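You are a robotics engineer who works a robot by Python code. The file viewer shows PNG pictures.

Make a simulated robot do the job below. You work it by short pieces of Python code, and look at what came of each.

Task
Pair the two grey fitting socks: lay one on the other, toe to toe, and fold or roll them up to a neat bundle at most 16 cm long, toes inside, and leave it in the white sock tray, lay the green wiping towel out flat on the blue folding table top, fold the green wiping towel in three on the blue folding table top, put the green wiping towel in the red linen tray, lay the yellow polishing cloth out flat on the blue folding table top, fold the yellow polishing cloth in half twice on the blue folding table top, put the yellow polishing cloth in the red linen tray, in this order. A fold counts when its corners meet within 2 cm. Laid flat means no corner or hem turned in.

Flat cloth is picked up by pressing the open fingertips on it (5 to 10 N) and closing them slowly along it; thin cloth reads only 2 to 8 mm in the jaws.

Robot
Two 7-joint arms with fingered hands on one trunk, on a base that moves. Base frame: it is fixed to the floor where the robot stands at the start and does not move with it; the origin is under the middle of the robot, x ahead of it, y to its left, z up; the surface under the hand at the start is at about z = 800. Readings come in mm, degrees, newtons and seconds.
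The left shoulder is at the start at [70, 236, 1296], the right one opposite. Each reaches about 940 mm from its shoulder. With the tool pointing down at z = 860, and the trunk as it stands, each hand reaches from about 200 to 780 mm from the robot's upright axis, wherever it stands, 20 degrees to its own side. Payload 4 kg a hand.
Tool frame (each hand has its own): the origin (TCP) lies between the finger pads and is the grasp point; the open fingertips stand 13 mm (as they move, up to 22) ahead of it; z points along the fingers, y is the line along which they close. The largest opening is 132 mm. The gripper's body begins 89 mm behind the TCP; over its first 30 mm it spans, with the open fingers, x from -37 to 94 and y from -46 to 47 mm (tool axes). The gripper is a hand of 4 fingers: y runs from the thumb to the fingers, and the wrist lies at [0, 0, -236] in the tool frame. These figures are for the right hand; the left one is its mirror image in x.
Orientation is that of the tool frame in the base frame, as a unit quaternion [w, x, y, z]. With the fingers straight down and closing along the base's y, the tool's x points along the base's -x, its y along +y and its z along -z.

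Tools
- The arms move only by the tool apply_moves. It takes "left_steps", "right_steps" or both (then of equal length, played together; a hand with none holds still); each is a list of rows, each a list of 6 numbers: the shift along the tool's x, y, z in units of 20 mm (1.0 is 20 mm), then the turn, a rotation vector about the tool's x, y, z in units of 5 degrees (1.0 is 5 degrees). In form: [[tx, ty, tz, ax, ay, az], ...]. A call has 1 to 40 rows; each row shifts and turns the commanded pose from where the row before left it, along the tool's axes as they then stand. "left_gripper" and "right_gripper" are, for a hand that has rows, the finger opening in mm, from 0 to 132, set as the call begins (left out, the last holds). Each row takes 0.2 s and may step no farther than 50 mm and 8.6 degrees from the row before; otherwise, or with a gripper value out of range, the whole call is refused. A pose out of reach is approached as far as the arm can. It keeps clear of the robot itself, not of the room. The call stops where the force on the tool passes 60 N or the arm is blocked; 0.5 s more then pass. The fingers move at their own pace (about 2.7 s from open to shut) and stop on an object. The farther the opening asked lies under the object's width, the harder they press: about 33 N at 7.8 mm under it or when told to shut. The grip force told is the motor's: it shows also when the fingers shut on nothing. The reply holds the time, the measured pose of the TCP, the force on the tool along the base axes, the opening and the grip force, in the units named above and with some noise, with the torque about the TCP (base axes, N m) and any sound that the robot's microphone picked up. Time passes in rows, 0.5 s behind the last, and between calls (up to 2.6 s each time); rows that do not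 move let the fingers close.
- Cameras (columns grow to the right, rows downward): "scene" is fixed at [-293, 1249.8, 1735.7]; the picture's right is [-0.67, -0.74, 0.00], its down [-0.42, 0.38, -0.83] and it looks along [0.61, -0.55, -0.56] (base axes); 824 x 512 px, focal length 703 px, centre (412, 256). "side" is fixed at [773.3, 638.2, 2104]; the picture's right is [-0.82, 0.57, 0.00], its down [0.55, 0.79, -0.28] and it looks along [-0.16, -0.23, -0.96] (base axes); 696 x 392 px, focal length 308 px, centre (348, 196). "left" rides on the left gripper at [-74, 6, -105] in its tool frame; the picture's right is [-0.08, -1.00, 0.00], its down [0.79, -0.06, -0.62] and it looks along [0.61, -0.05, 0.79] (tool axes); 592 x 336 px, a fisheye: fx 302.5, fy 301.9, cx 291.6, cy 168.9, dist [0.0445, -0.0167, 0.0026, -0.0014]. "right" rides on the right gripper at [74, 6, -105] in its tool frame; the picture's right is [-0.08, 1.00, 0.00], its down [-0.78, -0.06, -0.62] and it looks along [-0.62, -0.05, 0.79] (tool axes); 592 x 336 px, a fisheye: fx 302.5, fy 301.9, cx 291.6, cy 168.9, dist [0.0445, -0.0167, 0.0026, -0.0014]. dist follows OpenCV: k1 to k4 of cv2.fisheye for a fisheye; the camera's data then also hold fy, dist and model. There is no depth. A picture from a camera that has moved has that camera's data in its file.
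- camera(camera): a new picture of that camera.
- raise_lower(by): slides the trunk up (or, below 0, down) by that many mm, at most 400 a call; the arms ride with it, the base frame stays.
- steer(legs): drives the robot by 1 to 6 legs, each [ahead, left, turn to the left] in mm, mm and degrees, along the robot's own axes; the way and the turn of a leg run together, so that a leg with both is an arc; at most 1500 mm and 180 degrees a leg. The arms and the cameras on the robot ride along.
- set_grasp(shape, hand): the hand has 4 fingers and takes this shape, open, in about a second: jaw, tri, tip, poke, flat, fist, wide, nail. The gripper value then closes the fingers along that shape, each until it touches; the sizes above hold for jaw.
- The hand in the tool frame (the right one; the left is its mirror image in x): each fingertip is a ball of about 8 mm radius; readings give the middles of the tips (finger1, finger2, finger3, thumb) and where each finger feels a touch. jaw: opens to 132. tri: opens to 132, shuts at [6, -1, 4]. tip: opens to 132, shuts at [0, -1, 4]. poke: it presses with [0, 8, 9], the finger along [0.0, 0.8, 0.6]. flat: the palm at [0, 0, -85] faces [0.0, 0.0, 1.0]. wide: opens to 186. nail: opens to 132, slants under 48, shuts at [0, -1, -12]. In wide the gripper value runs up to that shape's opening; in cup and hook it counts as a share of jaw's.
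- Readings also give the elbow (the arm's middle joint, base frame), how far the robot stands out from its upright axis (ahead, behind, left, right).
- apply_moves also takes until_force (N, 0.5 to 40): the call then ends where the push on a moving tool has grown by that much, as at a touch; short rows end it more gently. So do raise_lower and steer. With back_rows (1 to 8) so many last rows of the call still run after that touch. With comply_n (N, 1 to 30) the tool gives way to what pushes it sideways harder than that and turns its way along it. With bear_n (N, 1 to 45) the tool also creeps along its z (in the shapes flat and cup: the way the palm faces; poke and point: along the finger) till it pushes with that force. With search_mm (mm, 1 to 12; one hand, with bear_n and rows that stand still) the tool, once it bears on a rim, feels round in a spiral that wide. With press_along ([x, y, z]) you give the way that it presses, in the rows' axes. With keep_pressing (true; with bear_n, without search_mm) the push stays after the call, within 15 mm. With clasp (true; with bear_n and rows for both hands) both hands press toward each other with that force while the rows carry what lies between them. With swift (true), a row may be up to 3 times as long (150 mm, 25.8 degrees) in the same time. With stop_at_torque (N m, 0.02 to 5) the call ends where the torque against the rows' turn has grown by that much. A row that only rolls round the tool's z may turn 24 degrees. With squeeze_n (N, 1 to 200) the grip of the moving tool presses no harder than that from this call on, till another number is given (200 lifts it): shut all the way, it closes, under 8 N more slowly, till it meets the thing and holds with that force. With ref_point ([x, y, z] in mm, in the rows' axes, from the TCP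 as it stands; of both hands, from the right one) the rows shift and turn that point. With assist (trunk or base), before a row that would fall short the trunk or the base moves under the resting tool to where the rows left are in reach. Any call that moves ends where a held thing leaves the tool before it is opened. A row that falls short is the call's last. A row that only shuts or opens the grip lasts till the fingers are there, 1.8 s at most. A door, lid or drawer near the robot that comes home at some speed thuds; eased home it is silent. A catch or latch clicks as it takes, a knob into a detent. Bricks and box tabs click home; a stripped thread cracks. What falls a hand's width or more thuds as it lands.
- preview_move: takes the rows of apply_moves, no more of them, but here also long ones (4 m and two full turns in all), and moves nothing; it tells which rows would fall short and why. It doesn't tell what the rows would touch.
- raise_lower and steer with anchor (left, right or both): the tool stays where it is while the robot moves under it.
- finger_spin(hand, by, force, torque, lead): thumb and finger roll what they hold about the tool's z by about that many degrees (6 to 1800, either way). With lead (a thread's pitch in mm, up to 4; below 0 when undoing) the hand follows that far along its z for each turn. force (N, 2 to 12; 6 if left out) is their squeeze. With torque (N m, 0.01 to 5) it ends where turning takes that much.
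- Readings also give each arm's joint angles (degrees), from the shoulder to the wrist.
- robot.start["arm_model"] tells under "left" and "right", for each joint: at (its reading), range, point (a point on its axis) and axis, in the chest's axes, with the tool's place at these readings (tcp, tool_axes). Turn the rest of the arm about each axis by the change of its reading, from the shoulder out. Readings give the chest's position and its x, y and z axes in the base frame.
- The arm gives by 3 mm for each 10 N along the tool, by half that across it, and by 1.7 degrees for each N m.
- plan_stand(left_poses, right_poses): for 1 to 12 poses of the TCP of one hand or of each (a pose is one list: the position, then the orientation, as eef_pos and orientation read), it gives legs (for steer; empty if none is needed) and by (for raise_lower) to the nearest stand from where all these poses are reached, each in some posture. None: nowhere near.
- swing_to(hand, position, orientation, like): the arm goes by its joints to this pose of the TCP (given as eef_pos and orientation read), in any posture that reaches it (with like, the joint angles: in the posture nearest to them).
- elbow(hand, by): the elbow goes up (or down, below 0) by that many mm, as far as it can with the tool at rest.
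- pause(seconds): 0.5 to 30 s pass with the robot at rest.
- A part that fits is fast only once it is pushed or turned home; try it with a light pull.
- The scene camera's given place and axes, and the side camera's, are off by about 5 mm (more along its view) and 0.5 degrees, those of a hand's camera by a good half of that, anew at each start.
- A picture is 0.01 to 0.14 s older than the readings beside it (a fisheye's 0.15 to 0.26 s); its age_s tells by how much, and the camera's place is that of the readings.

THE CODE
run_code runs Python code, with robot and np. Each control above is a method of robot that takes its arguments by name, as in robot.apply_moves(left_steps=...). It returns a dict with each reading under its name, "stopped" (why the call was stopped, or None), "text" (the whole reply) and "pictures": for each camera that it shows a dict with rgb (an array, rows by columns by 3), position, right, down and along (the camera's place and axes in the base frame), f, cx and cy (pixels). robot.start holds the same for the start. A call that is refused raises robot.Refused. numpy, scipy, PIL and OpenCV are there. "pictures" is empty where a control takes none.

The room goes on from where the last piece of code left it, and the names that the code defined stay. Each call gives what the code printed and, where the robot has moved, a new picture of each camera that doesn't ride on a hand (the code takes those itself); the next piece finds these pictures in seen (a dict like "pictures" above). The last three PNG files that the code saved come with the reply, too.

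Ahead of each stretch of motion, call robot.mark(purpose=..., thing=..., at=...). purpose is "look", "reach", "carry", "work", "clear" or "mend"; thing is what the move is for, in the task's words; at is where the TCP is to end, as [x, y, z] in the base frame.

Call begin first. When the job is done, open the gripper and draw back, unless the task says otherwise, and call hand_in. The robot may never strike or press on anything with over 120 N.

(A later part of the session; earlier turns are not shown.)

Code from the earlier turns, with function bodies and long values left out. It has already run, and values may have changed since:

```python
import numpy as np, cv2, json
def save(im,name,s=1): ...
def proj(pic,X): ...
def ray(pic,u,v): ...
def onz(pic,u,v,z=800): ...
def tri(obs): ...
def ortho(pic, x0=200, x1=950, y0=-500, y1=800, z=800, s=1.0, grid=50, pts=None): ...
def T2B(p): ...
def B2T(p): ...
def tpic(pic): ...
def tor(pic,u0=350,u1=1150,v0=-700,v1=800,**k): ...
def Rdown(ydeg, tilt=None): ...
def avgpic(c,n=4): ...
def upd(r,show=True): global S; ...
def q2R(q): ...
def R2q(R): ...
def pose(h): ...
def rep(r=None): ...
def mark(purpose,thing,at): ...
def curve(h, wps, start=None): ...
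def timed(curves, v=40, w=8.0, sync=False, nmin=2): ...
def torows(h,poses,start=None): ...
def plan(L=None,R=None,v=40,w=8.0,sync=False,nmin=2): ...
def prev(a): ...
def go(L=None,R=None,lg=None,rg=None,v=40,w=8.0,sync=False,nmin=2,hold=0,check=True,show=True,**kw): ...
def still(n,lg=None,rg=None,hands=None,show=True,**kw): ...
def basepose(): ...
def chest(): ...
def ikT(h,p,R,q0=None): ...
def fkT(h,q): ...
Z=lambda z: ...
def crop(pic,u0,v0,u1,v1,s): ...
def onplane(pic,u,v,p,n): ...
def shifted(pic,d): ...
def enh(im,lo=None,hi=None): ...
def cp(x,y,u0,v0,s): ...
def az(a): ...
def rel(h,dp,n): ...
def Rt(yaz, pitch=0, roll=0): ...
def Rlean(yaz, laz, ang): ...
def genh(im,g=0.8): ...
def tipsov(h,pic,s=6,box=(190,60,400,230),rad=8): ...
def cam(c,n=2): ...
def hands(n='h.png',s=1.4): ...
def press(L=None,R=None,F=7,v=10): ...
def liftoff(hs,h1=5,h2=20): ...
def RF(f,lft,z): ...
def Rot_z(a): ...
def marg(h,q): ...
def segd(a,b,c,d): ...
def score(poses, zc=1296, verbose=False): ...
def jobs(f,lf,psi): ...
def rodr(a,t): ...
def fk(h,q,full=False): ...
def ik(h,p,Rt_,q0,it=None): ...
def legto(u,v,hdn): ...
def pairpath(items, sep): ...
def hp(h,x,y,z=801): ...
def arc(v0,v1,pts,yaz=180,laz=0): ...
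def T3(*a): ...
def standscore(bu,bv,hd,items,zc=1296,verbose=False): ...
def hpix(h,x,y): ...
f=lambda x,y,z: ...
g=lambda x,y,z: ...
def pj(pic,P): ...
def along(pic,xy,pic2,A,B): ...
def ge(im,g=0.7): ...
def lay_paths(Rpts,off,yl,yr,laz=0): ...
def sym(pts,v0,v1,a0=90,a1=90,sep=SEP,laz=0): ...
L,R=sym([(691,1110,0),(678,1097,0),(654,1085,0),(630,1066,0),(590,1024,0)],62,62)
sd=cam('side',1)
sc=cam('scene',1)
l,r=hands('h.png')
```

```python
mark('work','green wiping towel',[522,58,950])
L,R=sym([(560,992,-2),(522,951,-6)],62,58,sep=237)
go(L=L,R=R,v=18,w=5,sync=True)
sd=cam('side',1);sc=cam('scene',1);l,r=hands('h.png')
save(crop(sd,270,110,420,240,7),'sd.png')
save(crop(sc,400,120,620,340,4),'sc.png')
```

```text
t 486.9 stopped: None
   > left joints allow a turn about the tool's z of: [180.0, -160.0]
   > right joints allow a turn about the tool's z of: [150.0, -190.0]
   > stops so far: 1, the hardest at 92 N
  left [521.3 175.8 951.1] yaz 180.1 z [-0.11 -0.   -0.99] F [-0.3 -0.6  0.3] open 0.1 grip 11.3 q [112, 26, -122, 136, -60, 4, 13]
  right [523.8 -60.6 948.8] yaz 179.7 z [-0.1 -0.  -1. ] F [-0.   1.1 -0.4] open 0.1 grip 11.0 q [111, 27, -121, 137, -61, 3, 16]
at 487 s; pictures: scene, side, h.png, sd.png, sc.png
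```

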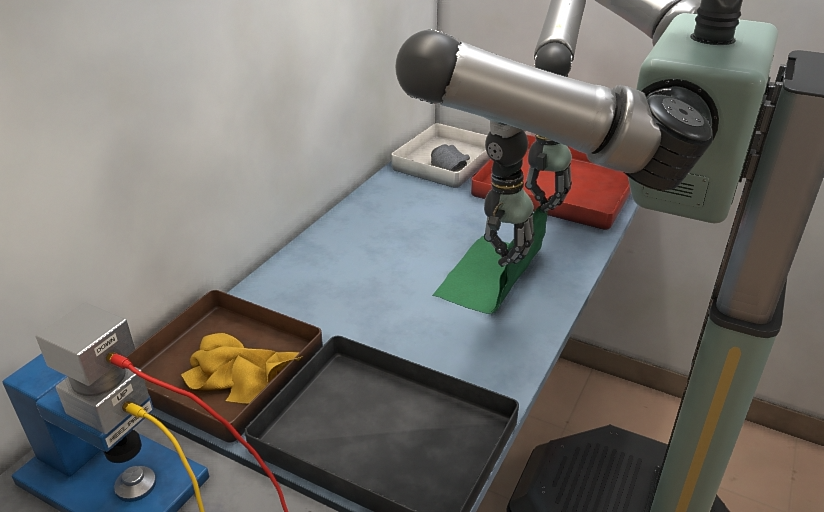

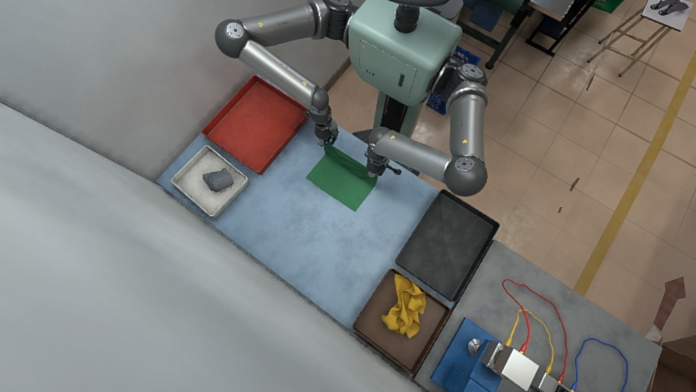

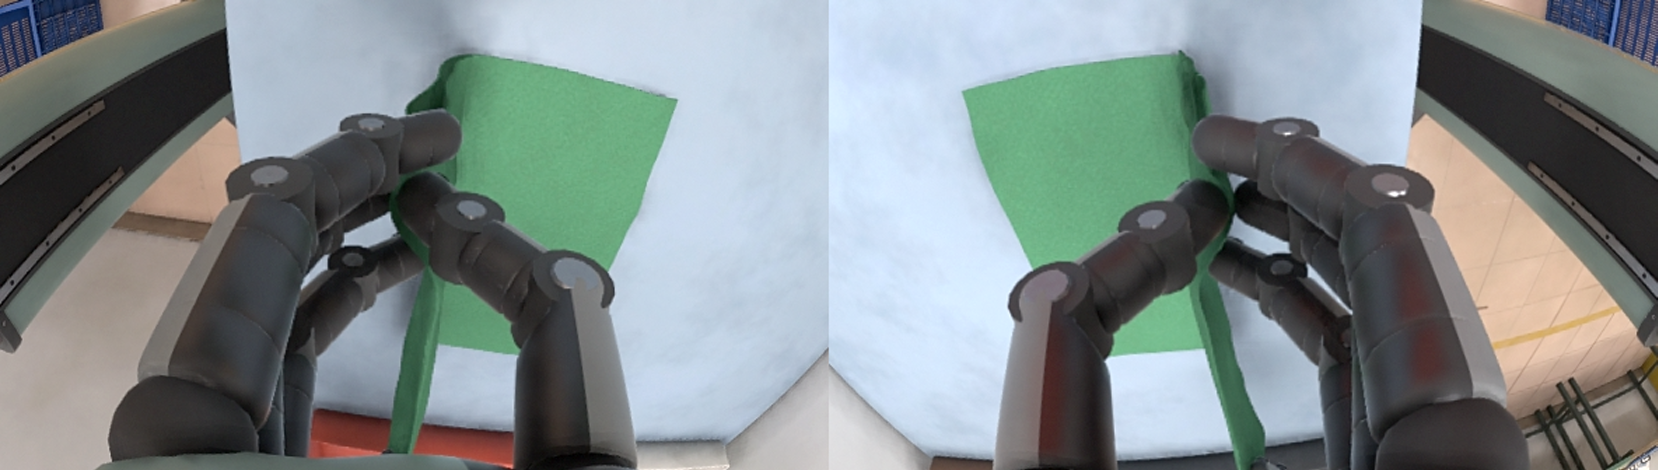

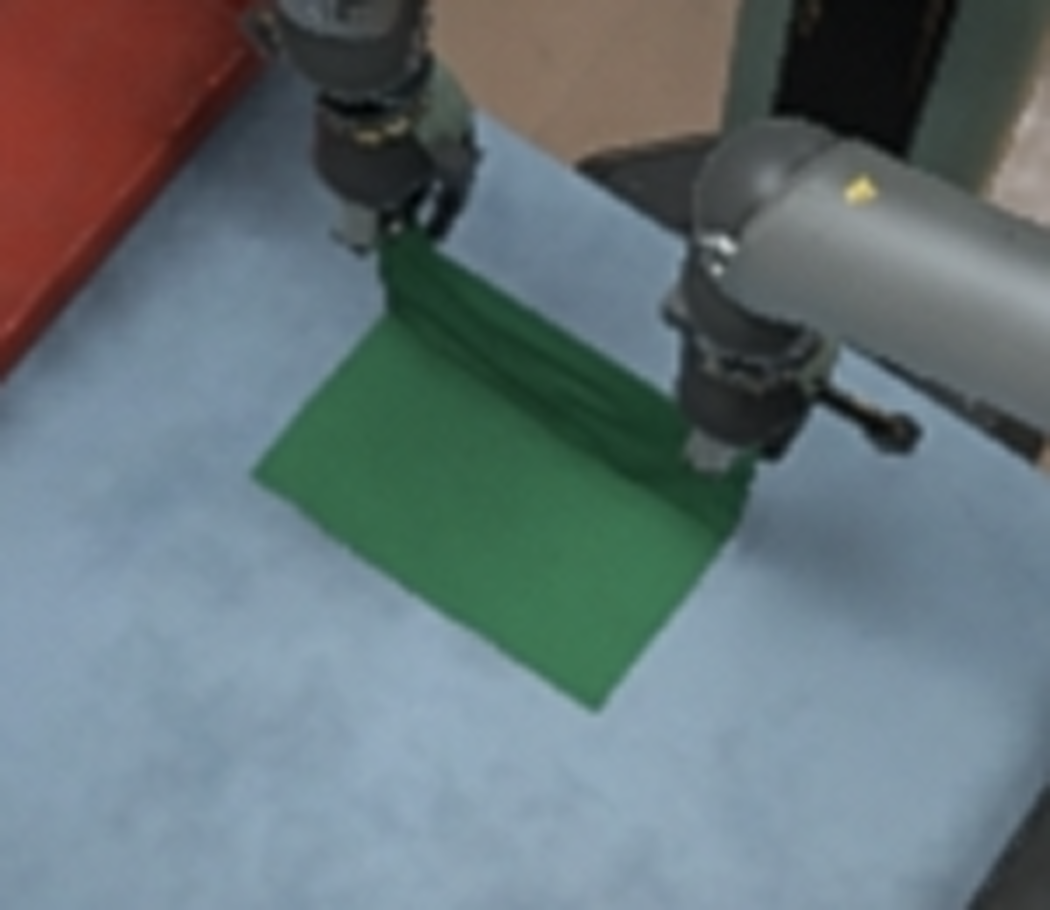

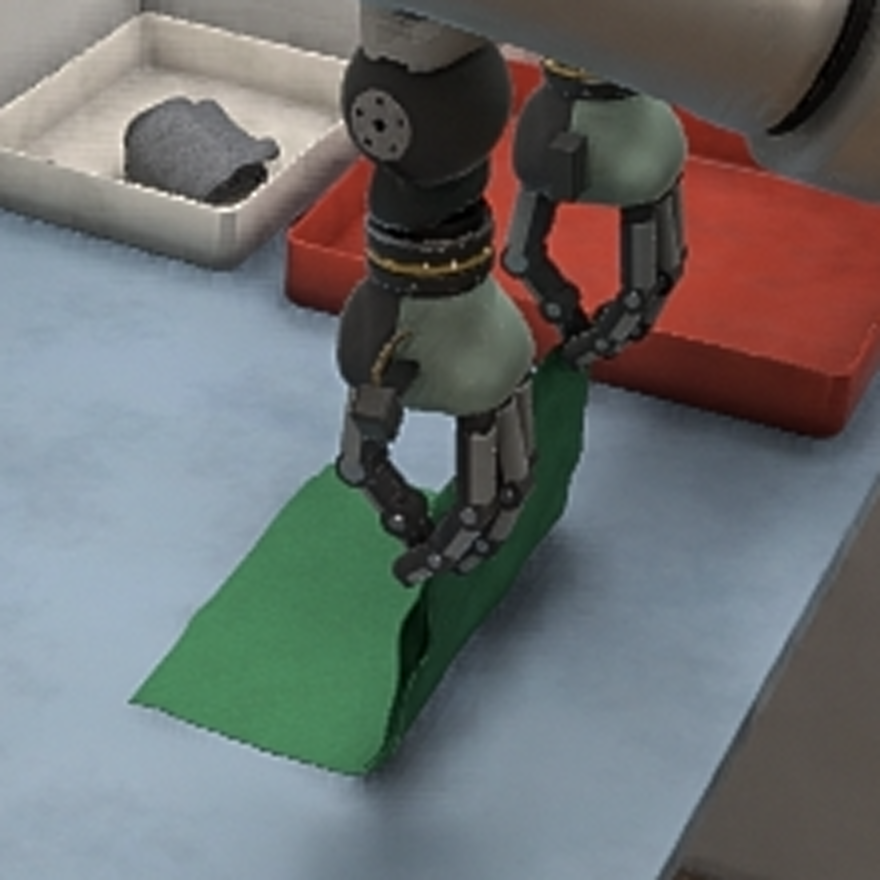

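```python
mark('work','green wiping towel',[677,55,835])
L,R=sym([(540,946,-6),(558,939,-7),(584,925,-11),(624,890,-22),(654,857,-33),(666,844,-38),(673,838,-41),(677,835,-42)],57,55,sep=237)
go(L=L,R=R,v=16,w=5,sync=True)
sd=cam('side',1);sc=cam('scene',1);l,r=hands('h.png')
save(crop(sd,270,110,420,240,7),'sd.png')
save(crop(sc,350,140,590,340,4),'sc.png')
```

```text
left hand would fall short: row 14 (row 14: joint 3 at its end (1 is at the shoulder); short by 7.0 mm and 2.0 degrees; the last pose is in reach with the trunk moved by 50.0 mm; with assist the robot looks for a place from which the rows are in reach)
right hand would fall short: row 14 (row 14: joint 3 at its end (1 is at the shoulder); short by 4.0 mm and 1.0 degrees; the last pose is in reach with the trunk moved by -50.0 mm; with assist the robot looks for a place from which the rows are in reach)
left fingertips at the last pose, as now bent (base frame): [[572.0, 418.0, 828.0], [565.0, 391.0, 836.0], [584.0, 374.0, 830.0], [580.0, 397.0, 828.0]]
right fingertips at the last pose, as now bent (base frame): [[663.0, 149.0, 832.0], [646.0, 167.0, 836.0], [647.0, 192.0, 831.0], [661.0, 172.0, 826.0]]
Traceback (most recent call last):
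  File "code165", line 3, in <module>
    go(L=L,R=R,v=16,w=5,sync=True)
    ~~^^^^^^^^^^^^^^^^^^^^^^^^^^^^
  File "code7", line 76, in go
    if check and not prev(a): raise RuntimeError('out of reach')
                              ^^^^^^^^^^^^^^^^^^^^^^^^^^^^^^^^^^
RuntimeError: out of reach
at 487 s; pictures: scene, side
```

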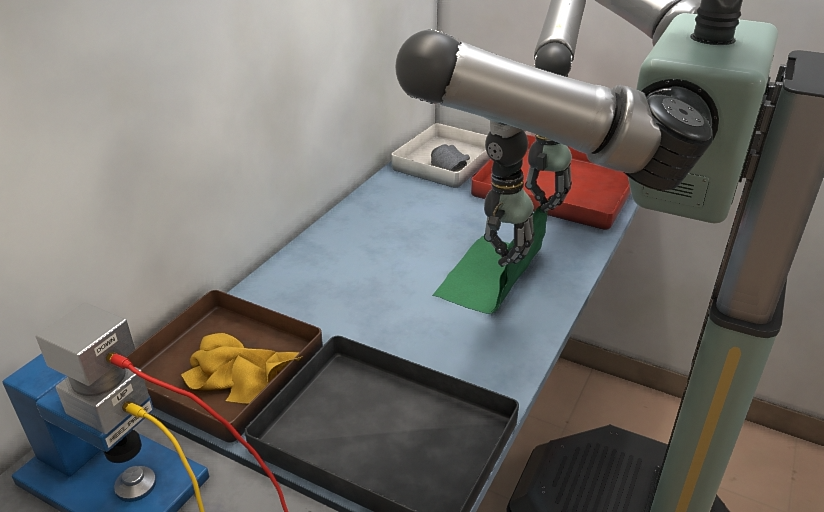

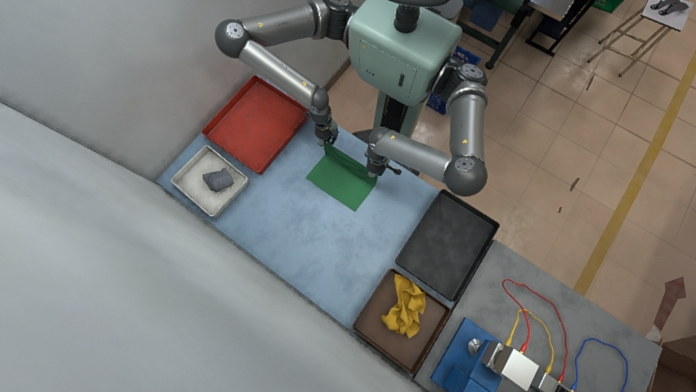

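```python
for m in (39,37,35):
    k=m/42
    L,R=sym([(540,946,-6),(558,939,-7),(584,925,-11),(624,890,-22*k),(654,857,-33*k),(666,844,-38*k),(673,837,-41*k),(677,833,-42*k),(692,835,-m+5),(704,866,-m+14)],57,55,sep=237)
    print(m,prev(plan(L,R,16,5,True,2)))
```

```text
39 True
37 True
35 True
at 487 s; pictures: scene, side
```

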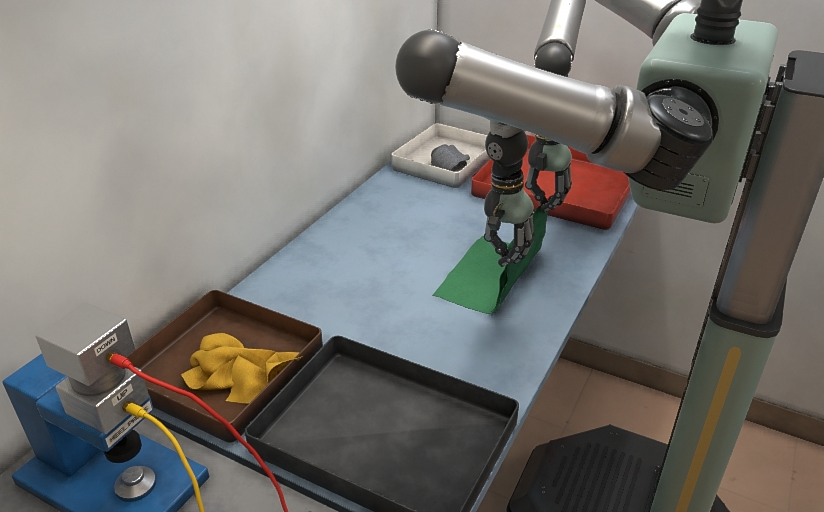

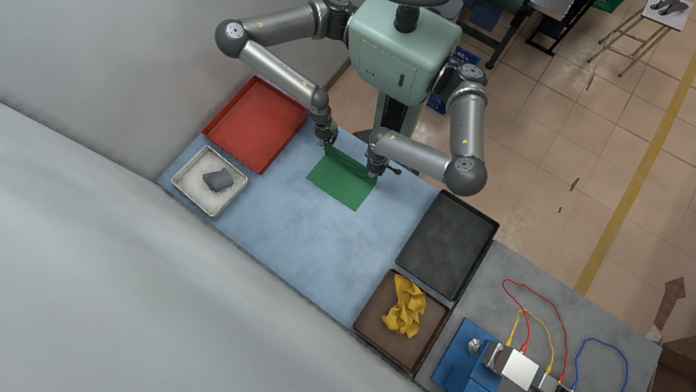

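```python
mark('work','green wiping towel',[677,55,833])
k=38/42
L,R=sym([(540,946,-6),(558,939,-7),(584,925,-11),(624,890,-22*k),(654,857,-33*k),(666,844,-38*k),(673,837,-41*k),(677,833,-42*k)],57,55,sep=237)
go(L=L,R=R,v=16,w=5,sync=True)
sd=cam('side',1);sc=cam('scene',1);l,r=hands('h.png')
save(crop(sd,270,110,420,240,7),'sd.png')
save(crop(sc,350,140,590,340,4),'sc.png')
```

```text
t 490.9 stopped: None
   > left joints allow a turn about the tool's z of: [130.0, -230.0]
   > right joints allow a turn about the tool's z of: [220.0, -140.0]
   > stops so far: 1, the hardest at 92 N
  left [677.  175.2 831.8] yaz 179.9 z [-0.61  0.   -0.79] F [-1.2 -2.  -0.7] open 0.1 grip 11.3 q [85, -6, -144, 46, -75, 61, -48]
  right [676.4 -64.4 833.2] yaz 180.1 z [-0.62  0.   -0.79] F [-1.1  1.1 -0.6] open 0.1 grip 11.2 q [88, 0, -142, 55, -69, 58, -40]
at 491 s; pictures: scene, side, h.png, sd.png, sc.png
```

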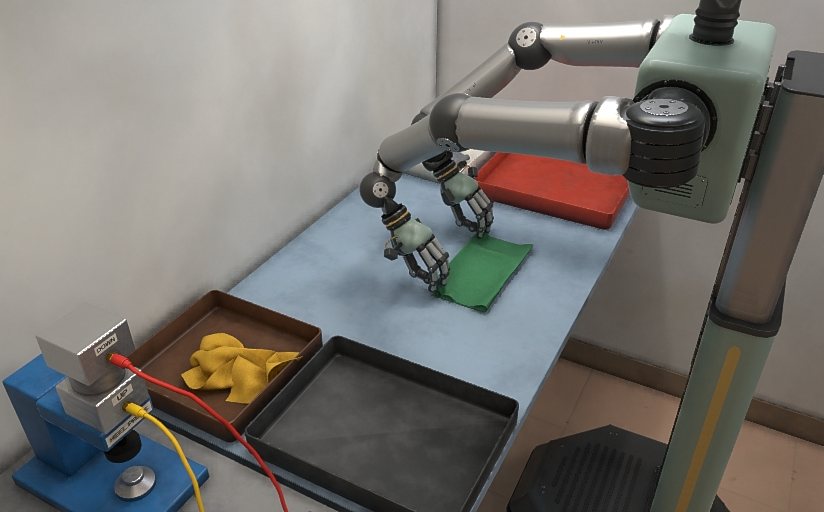

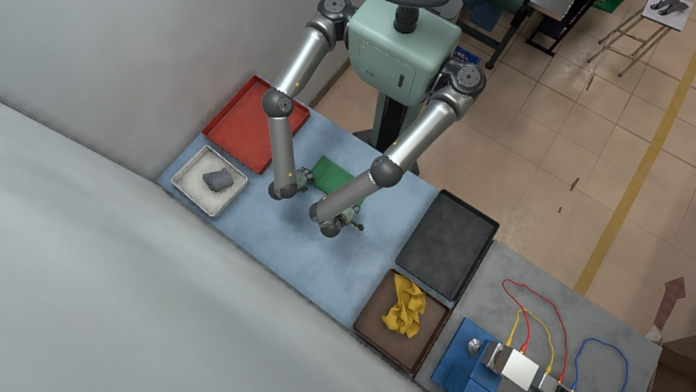

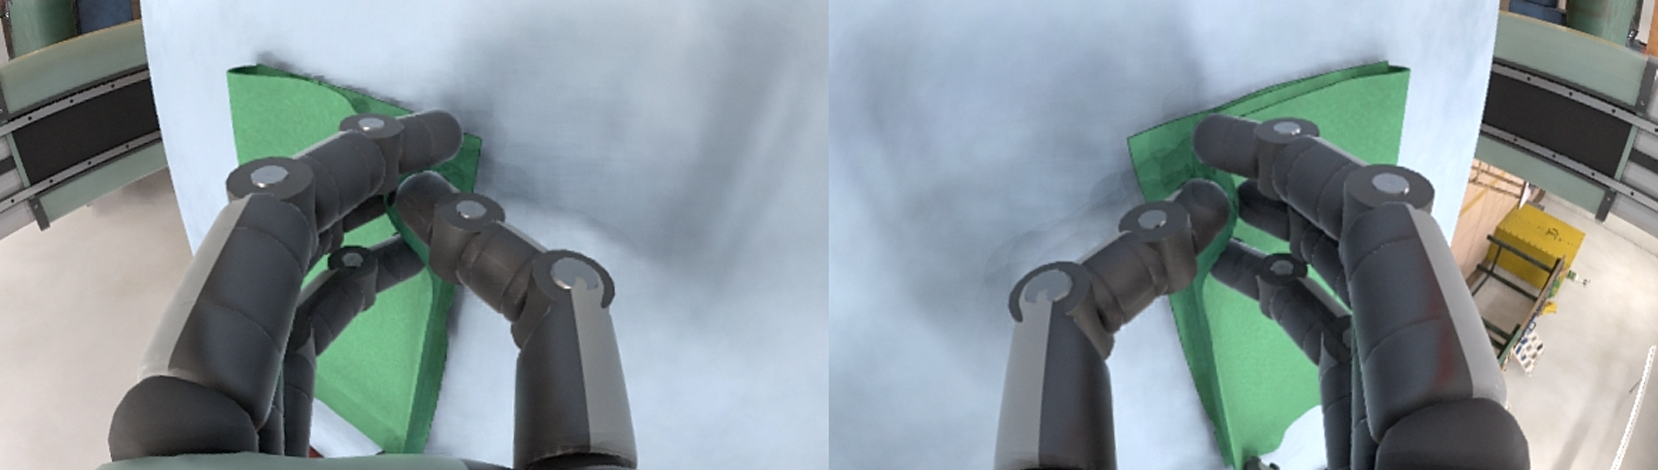

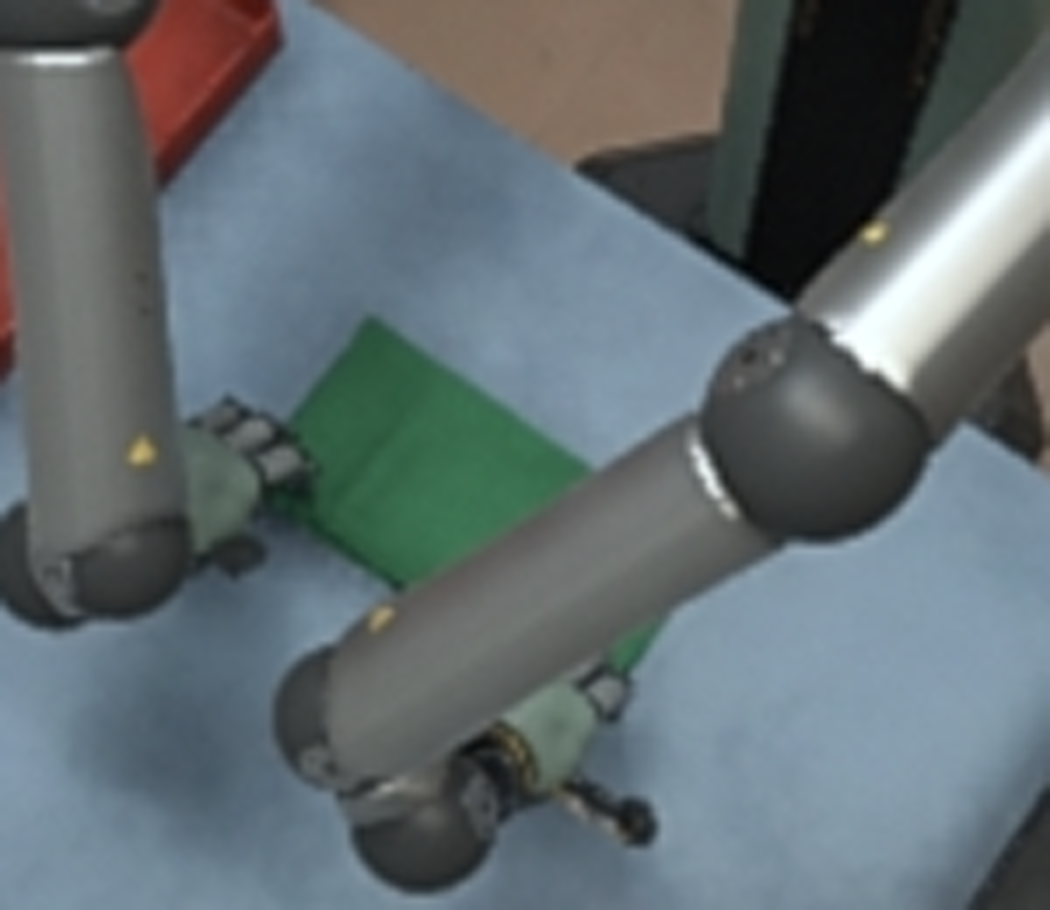

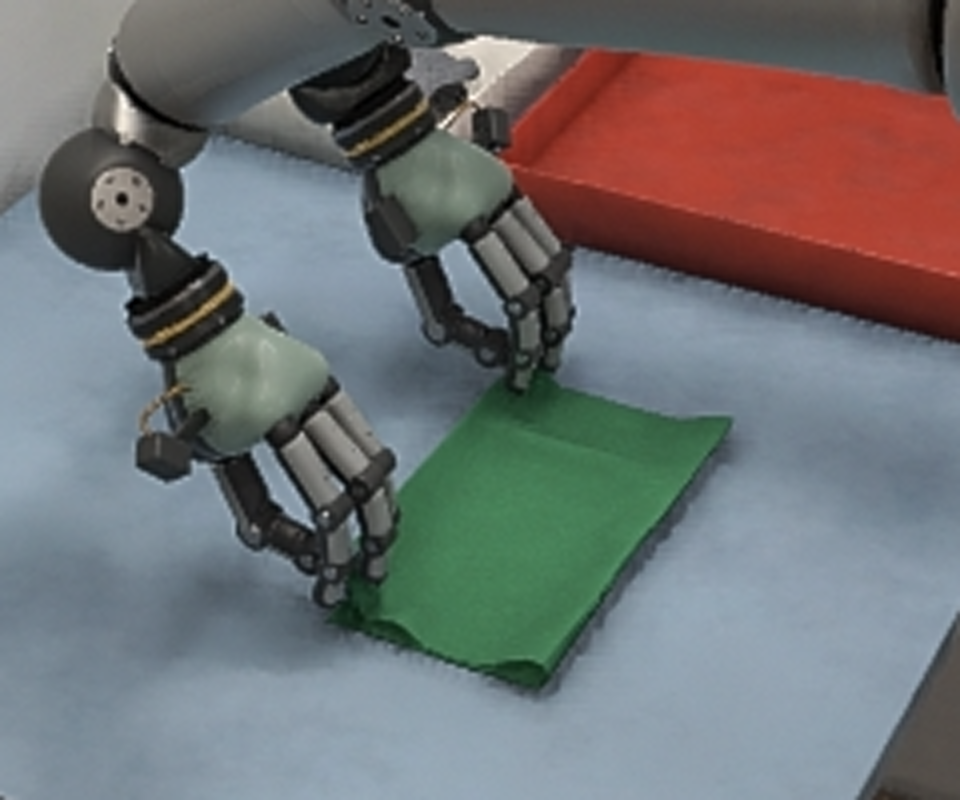

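```python
print('bottom hem',hp('l',481,140).round(),hp('r',1127,139).round())
print('inner corner',hp('l',260,63,804).round(),hp('r',1388,61,804).round())
print('crease',hp('l',228,70,812).round(),hp('r',1410,68,812).round())
save(genh(np.hstack([crop(l,140,20,380,200,3.4),crop(r,190,20,430,200,3.4)]),0.8),'hz.png')
```

```text
bottom hem [686. 192. 801.] [693. -84. 801.]
inner corner [567. 195. 804.] [556. -82. 804.]
crease [550. 191. 812.] [547. -79. 812.]
at 491 s; pictures: hz.png
```

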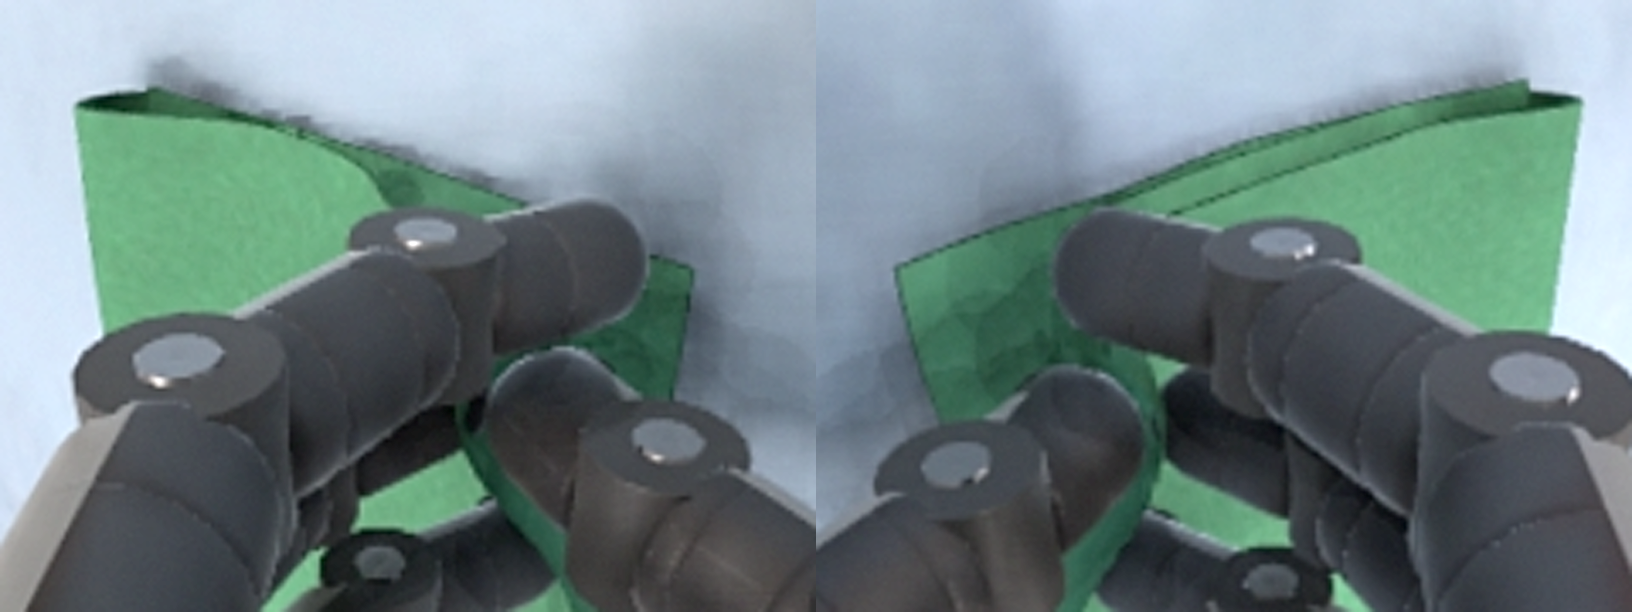

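```python
sc=cam('scene',8)
save(genh(crop(sc,425,275,505,320,13),0.7),'sc.png')
l=cam('left',4);r=cam('right',4)
save(genh(np.hstack([crop(l,150,30,290,110,6),crop(r,290,30,430,110,6)]),0.6),'hz.png')
for P in [(567,195,804),(550,191,812),(686,192,801),(620,193,803)]: print(((pj(sc,P)-[425,275])+.5)*13)
```

```text
[717.6 479.7]
[828.1 458.9]
[ 70.2 274.3]
[426.4 383.5]
at 491 s; pictures: sc.png, hz.png
```

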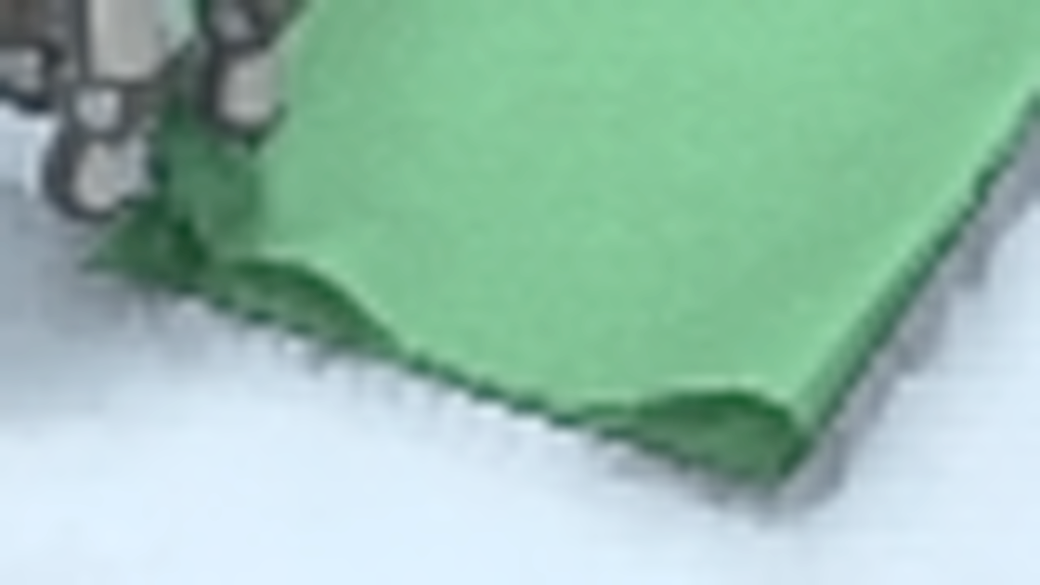

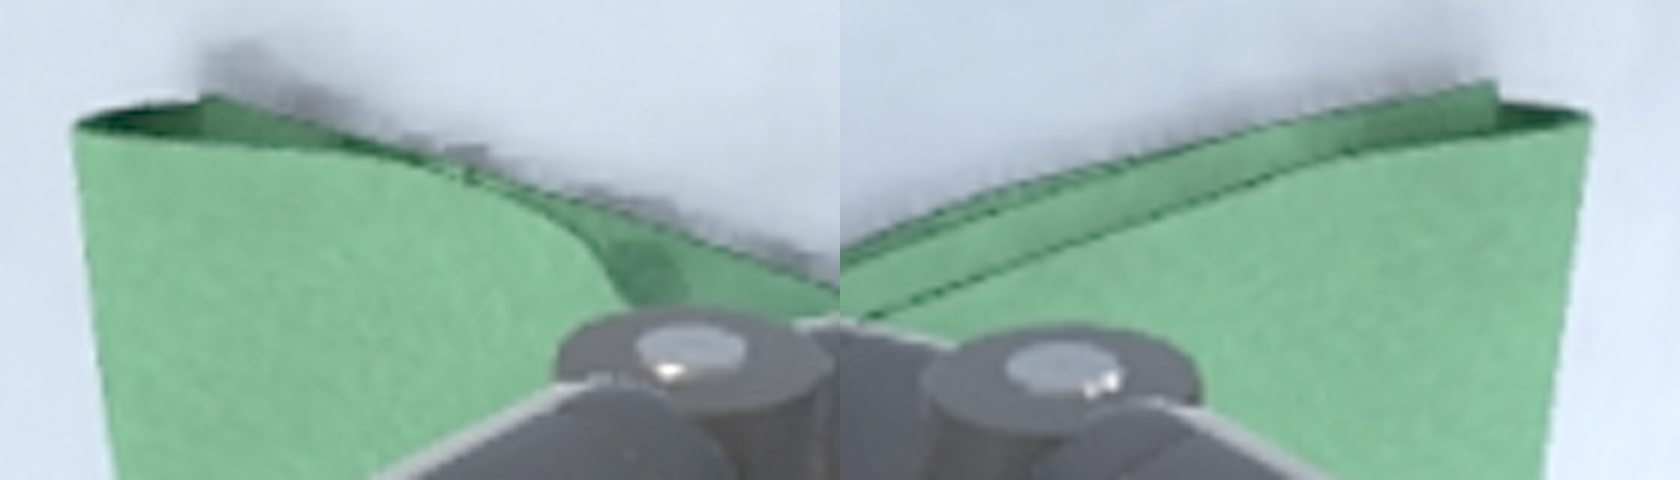

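```python
mark('mend','green wiping towel',[566,56,926])
L,R=sym([(668,846,-34),(652,870,-28),(622,906,-18),(582,938,-9),(548,951,-6),(526,953,-6),(523,949,-6),(526,941,-6),(534,936,-6),(548,932,-7),(566,926,-9)],55,55,sep=236)
go(L=L,R=R,v=15,w=5,sync=True)
sd=cam('side',1);sc=cam('scene',4);l,r=hands('h.png')
save(genh(crop(sc,420,240,540,330,8),0.75),'sc.png')
save(genh(np.hstack([crop(l,200,10,520,150,2.6),crop(r,60,10,380,150,2.6)]),0.6),'hz.png')
```

```text
t 495.8 stopped: None
   > left joints allow a turn about the tool's z of: [180.0, -170.0]
   > right joints allow a turn about the tool's z of: [170.0, -180.0]
   > stops so far: 1, the hardest at 92 N
  left [568.6 171.4 927.5] yaz 180.4 z [-0.16  0.   -0.99] F [-0.6 -0.2  0.3] open 0.1 grip 11.2 q [100, 28, -112, 122, -70, 7, 1]
  right [565.  -61.7 925.7] yaz 179.7 z [-0.16  0.   -0.99] F [ 0.4  0.4 -0.6] open 0.1 grip 11.3 q [102, 30, -116, 125, -68, 6, 4]
at 497 s; pictures: scene, side, h.png, sc.png, hz.png
```

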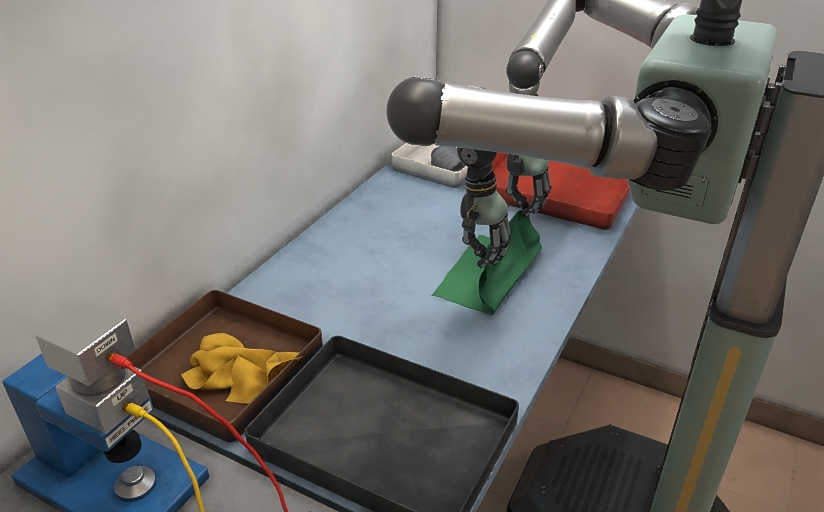

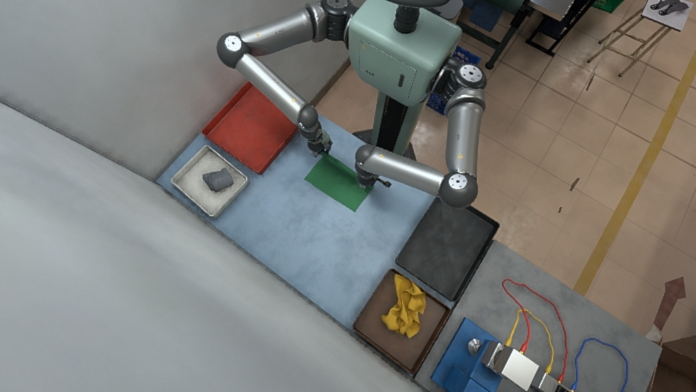

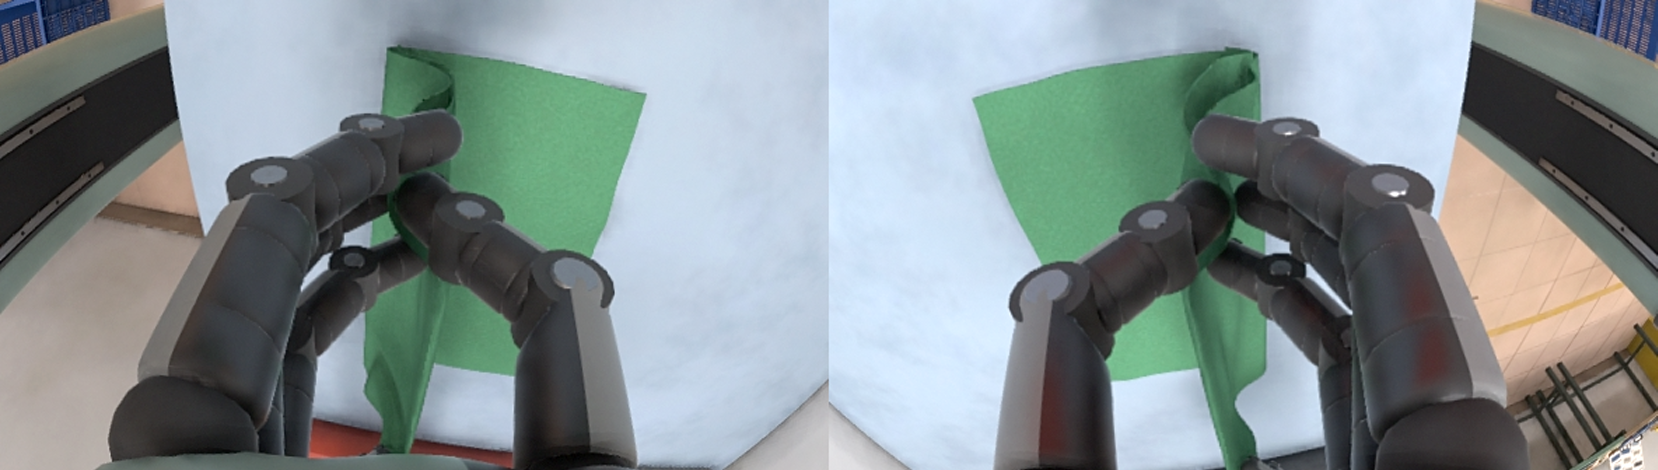

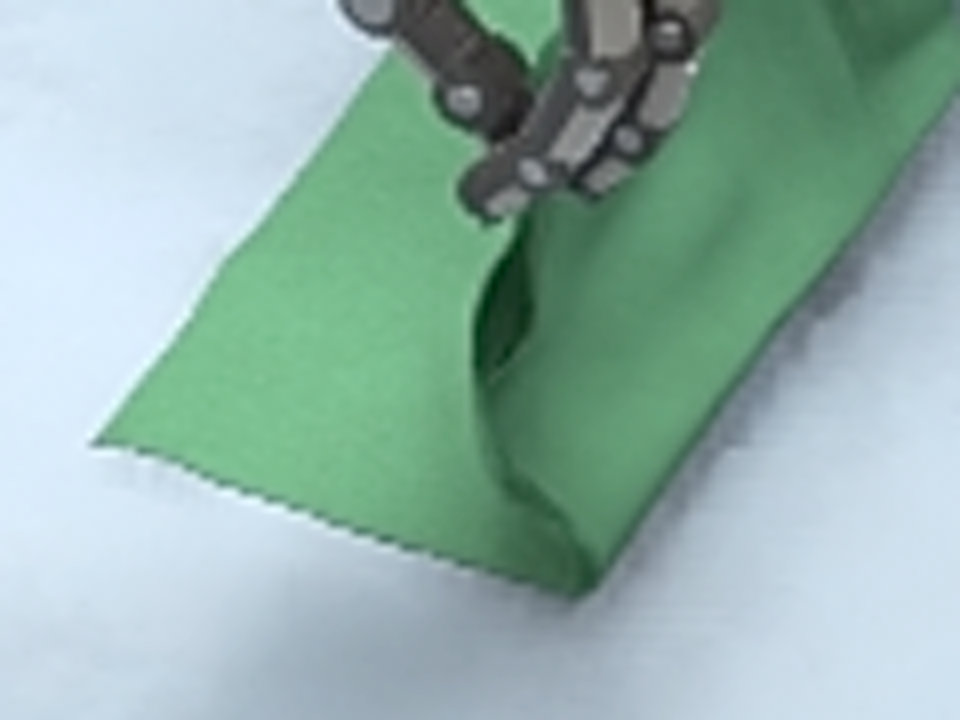

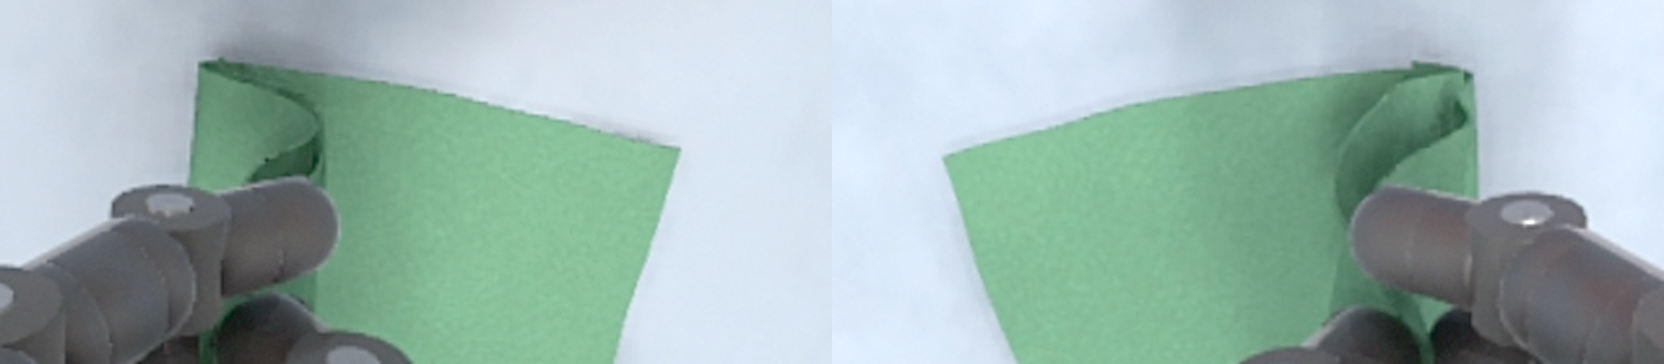

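```python
print('L corner',hp('l',399,46,805).round(),'crease',hp('l',387,48,808).round(),'hem',hp('l',646,94).round())
print('R corner',hp('r',1226,47,805).round(),'crease',hp('r',1258,54,808).round(),'hem',hp('r',973,98).round())
l=cam('left',6);r=cam('right',6)
save(genh(np.hstack([crop(l,260,20,340,100,10),crop(r,240,20,320,100,10)]),0.6),'hz.png')
```

```text
L corner [544. 193. 805.] crease [538. 192. 808.] hem [685. 191. 801.]
R corner [550. -82. 805.] crease [534. -77. 808.] hem [696. -82. 801.]
at 497 s; pictures: hz.png
```

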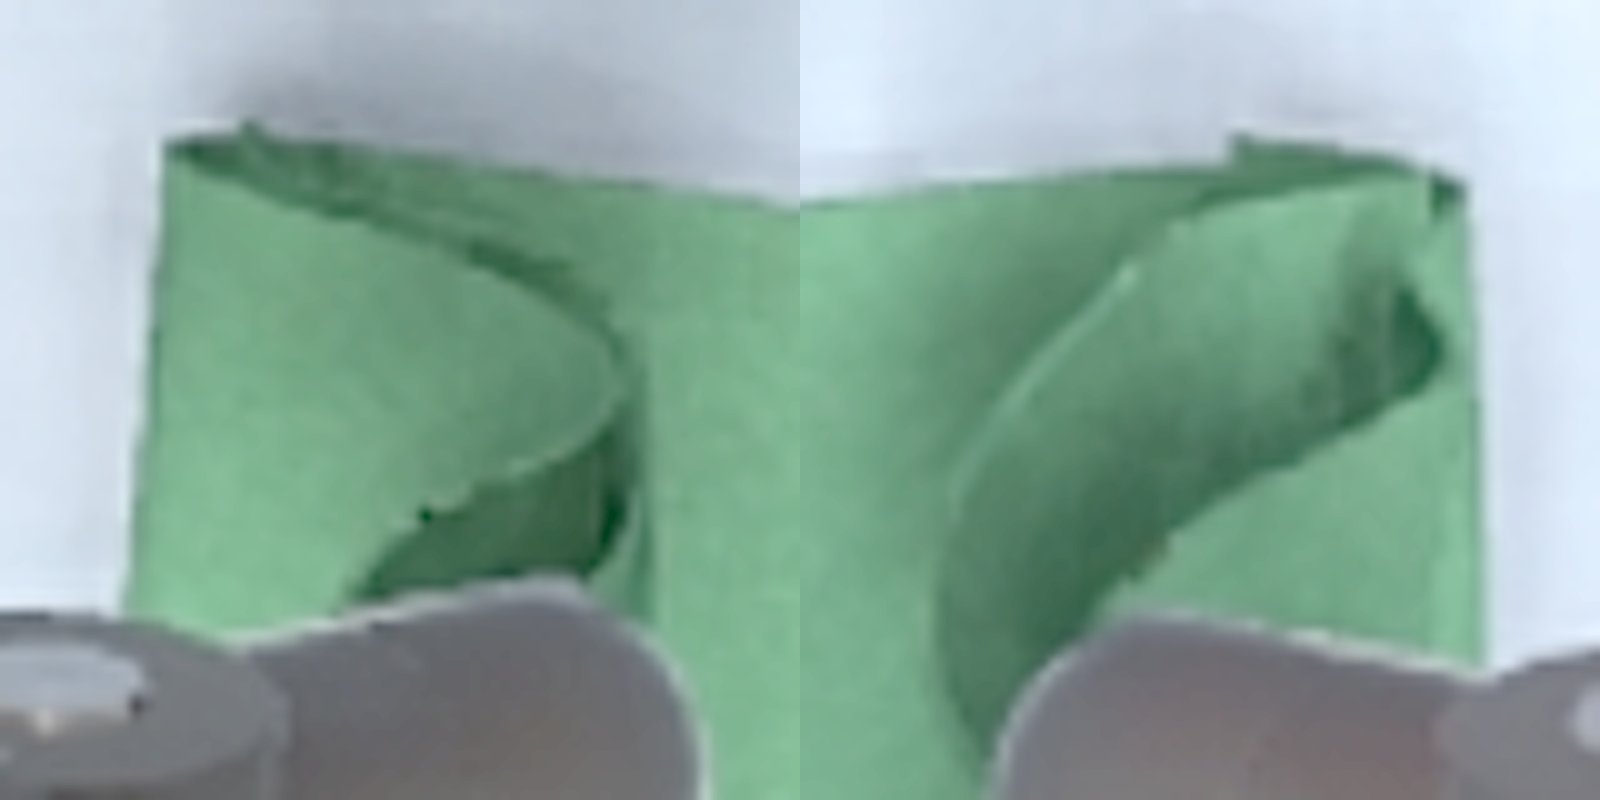

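```python
mark('work','green wiping towel',[610,55,925])
def two(Lp,Rp,vl,vr):
    return [((u,vl,z),Rlean(180,0,a)) for u,z,a in Lp],[((u,vr,z),Rlean(180,0,a)) for u,z,a in Rp]
L,R=two([(585,927,-11),(604,921,-14)],[(585,934,-11),(606,931,-14)],173,-63)
go(L=L,R=R,v=12,w=5,sync=True)
l=cam('left',4);r=cam('right',4)
save(genh(np.hstack([crop(l,200,10,360,130,5),crop(r,220,10,380,130,5)]),0.6),'hz.png')
```

```text
t 498.1 stopped: None
   > left joints allow a turn about the tool's z of: [170.0, -180.0]
   > right joints allow a turn about the tool's z of: [180.0, -170.0]
   > stops so far: 1, the hardest at 92 N
  left [602.9 173.2 919.5] yaz 179.7 z [-0.24 -0.   -0.97] F [ 0.2 -1.1 -0.4] open 0.1 grip 10.8 q [98, 26, -114, 111, -71, 14, -9]
  right [605.3 -64.1 932.1] yaz 180.4 z [-0.24 -0.   -0.97] F [ 0.6  1.1 -1. ] open 0.1 grip 10.9 q [102, 29, -116, 114, -69, 15, -6]
at 498 s; pictures: scene, side, hz.png
```

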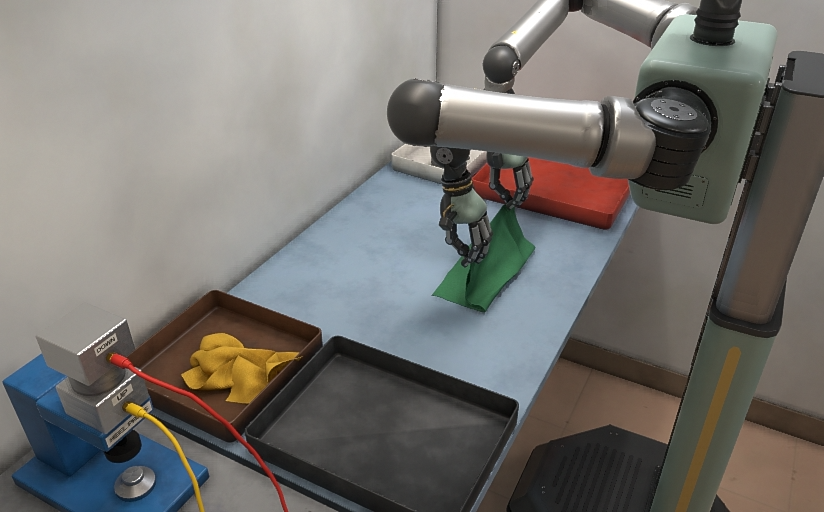

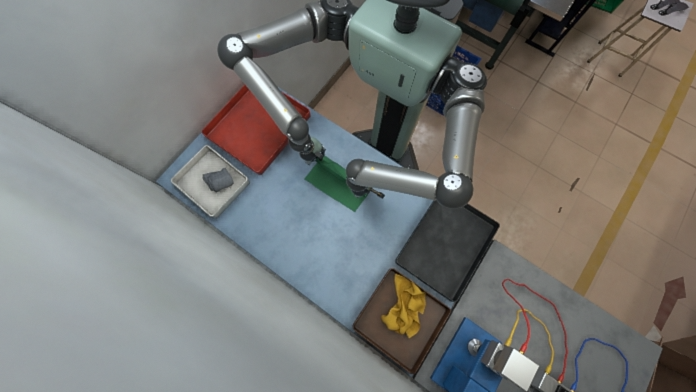

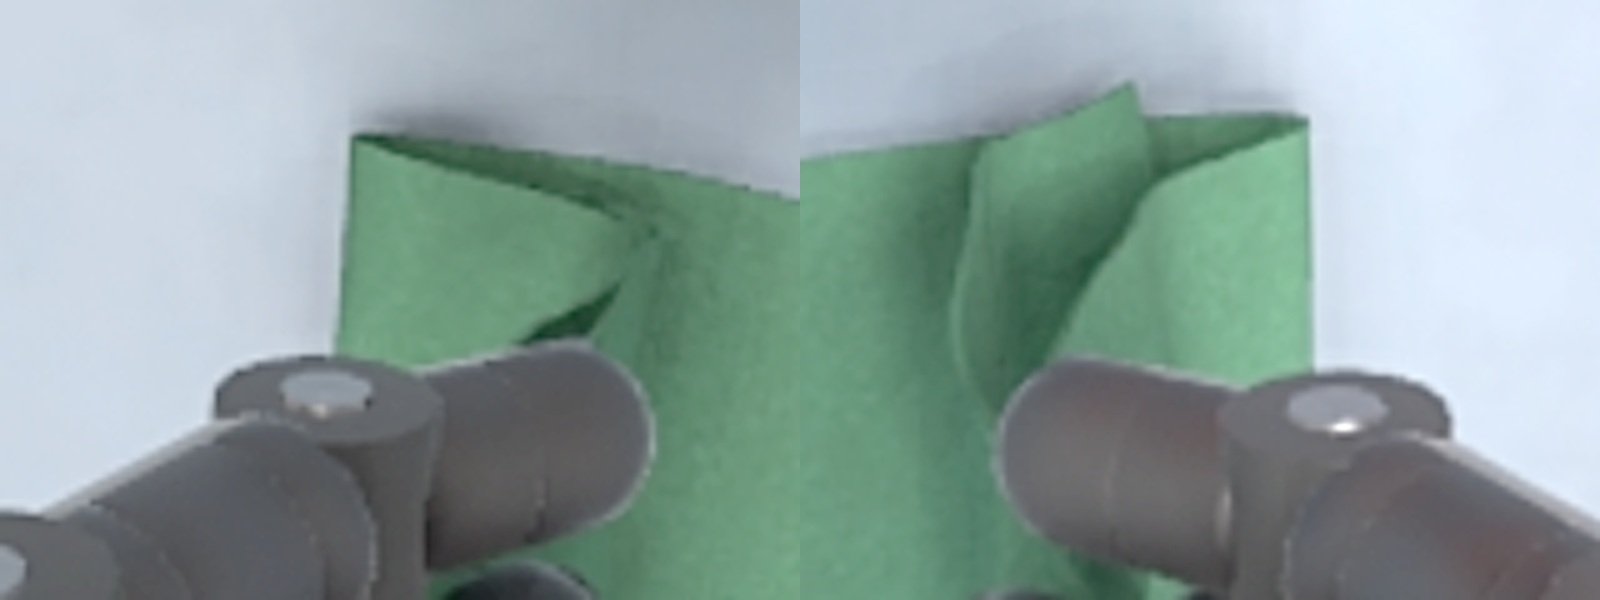

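```python
def zp(pic,x,y,x0,y0,s,z): return onz(tpic(pic),*cp(x,y,x0,y0,s),z).round(1)
print('R corner',zp(r,1133-800,82,220,10,5,804),'crease',zp(r,1308-800,118,220,10,5,808))
print('L crease',zp(l,353,135,200,10,5,808))
sc=cam('scene',6)
save(genh(crop(sc,420,190,560,330,7),0.75),'sc.png')
save(genh(np.hstack([l['rgb'],r['rgb']]),0.8),'h.png',1.4)
```

```text
R corner [576.  -89.2 804. ] crease [549.4 -81.2 808. ]
L crease [560.6 192.3 808. ]
at 498 s; pictures: sc.png, h.png
```

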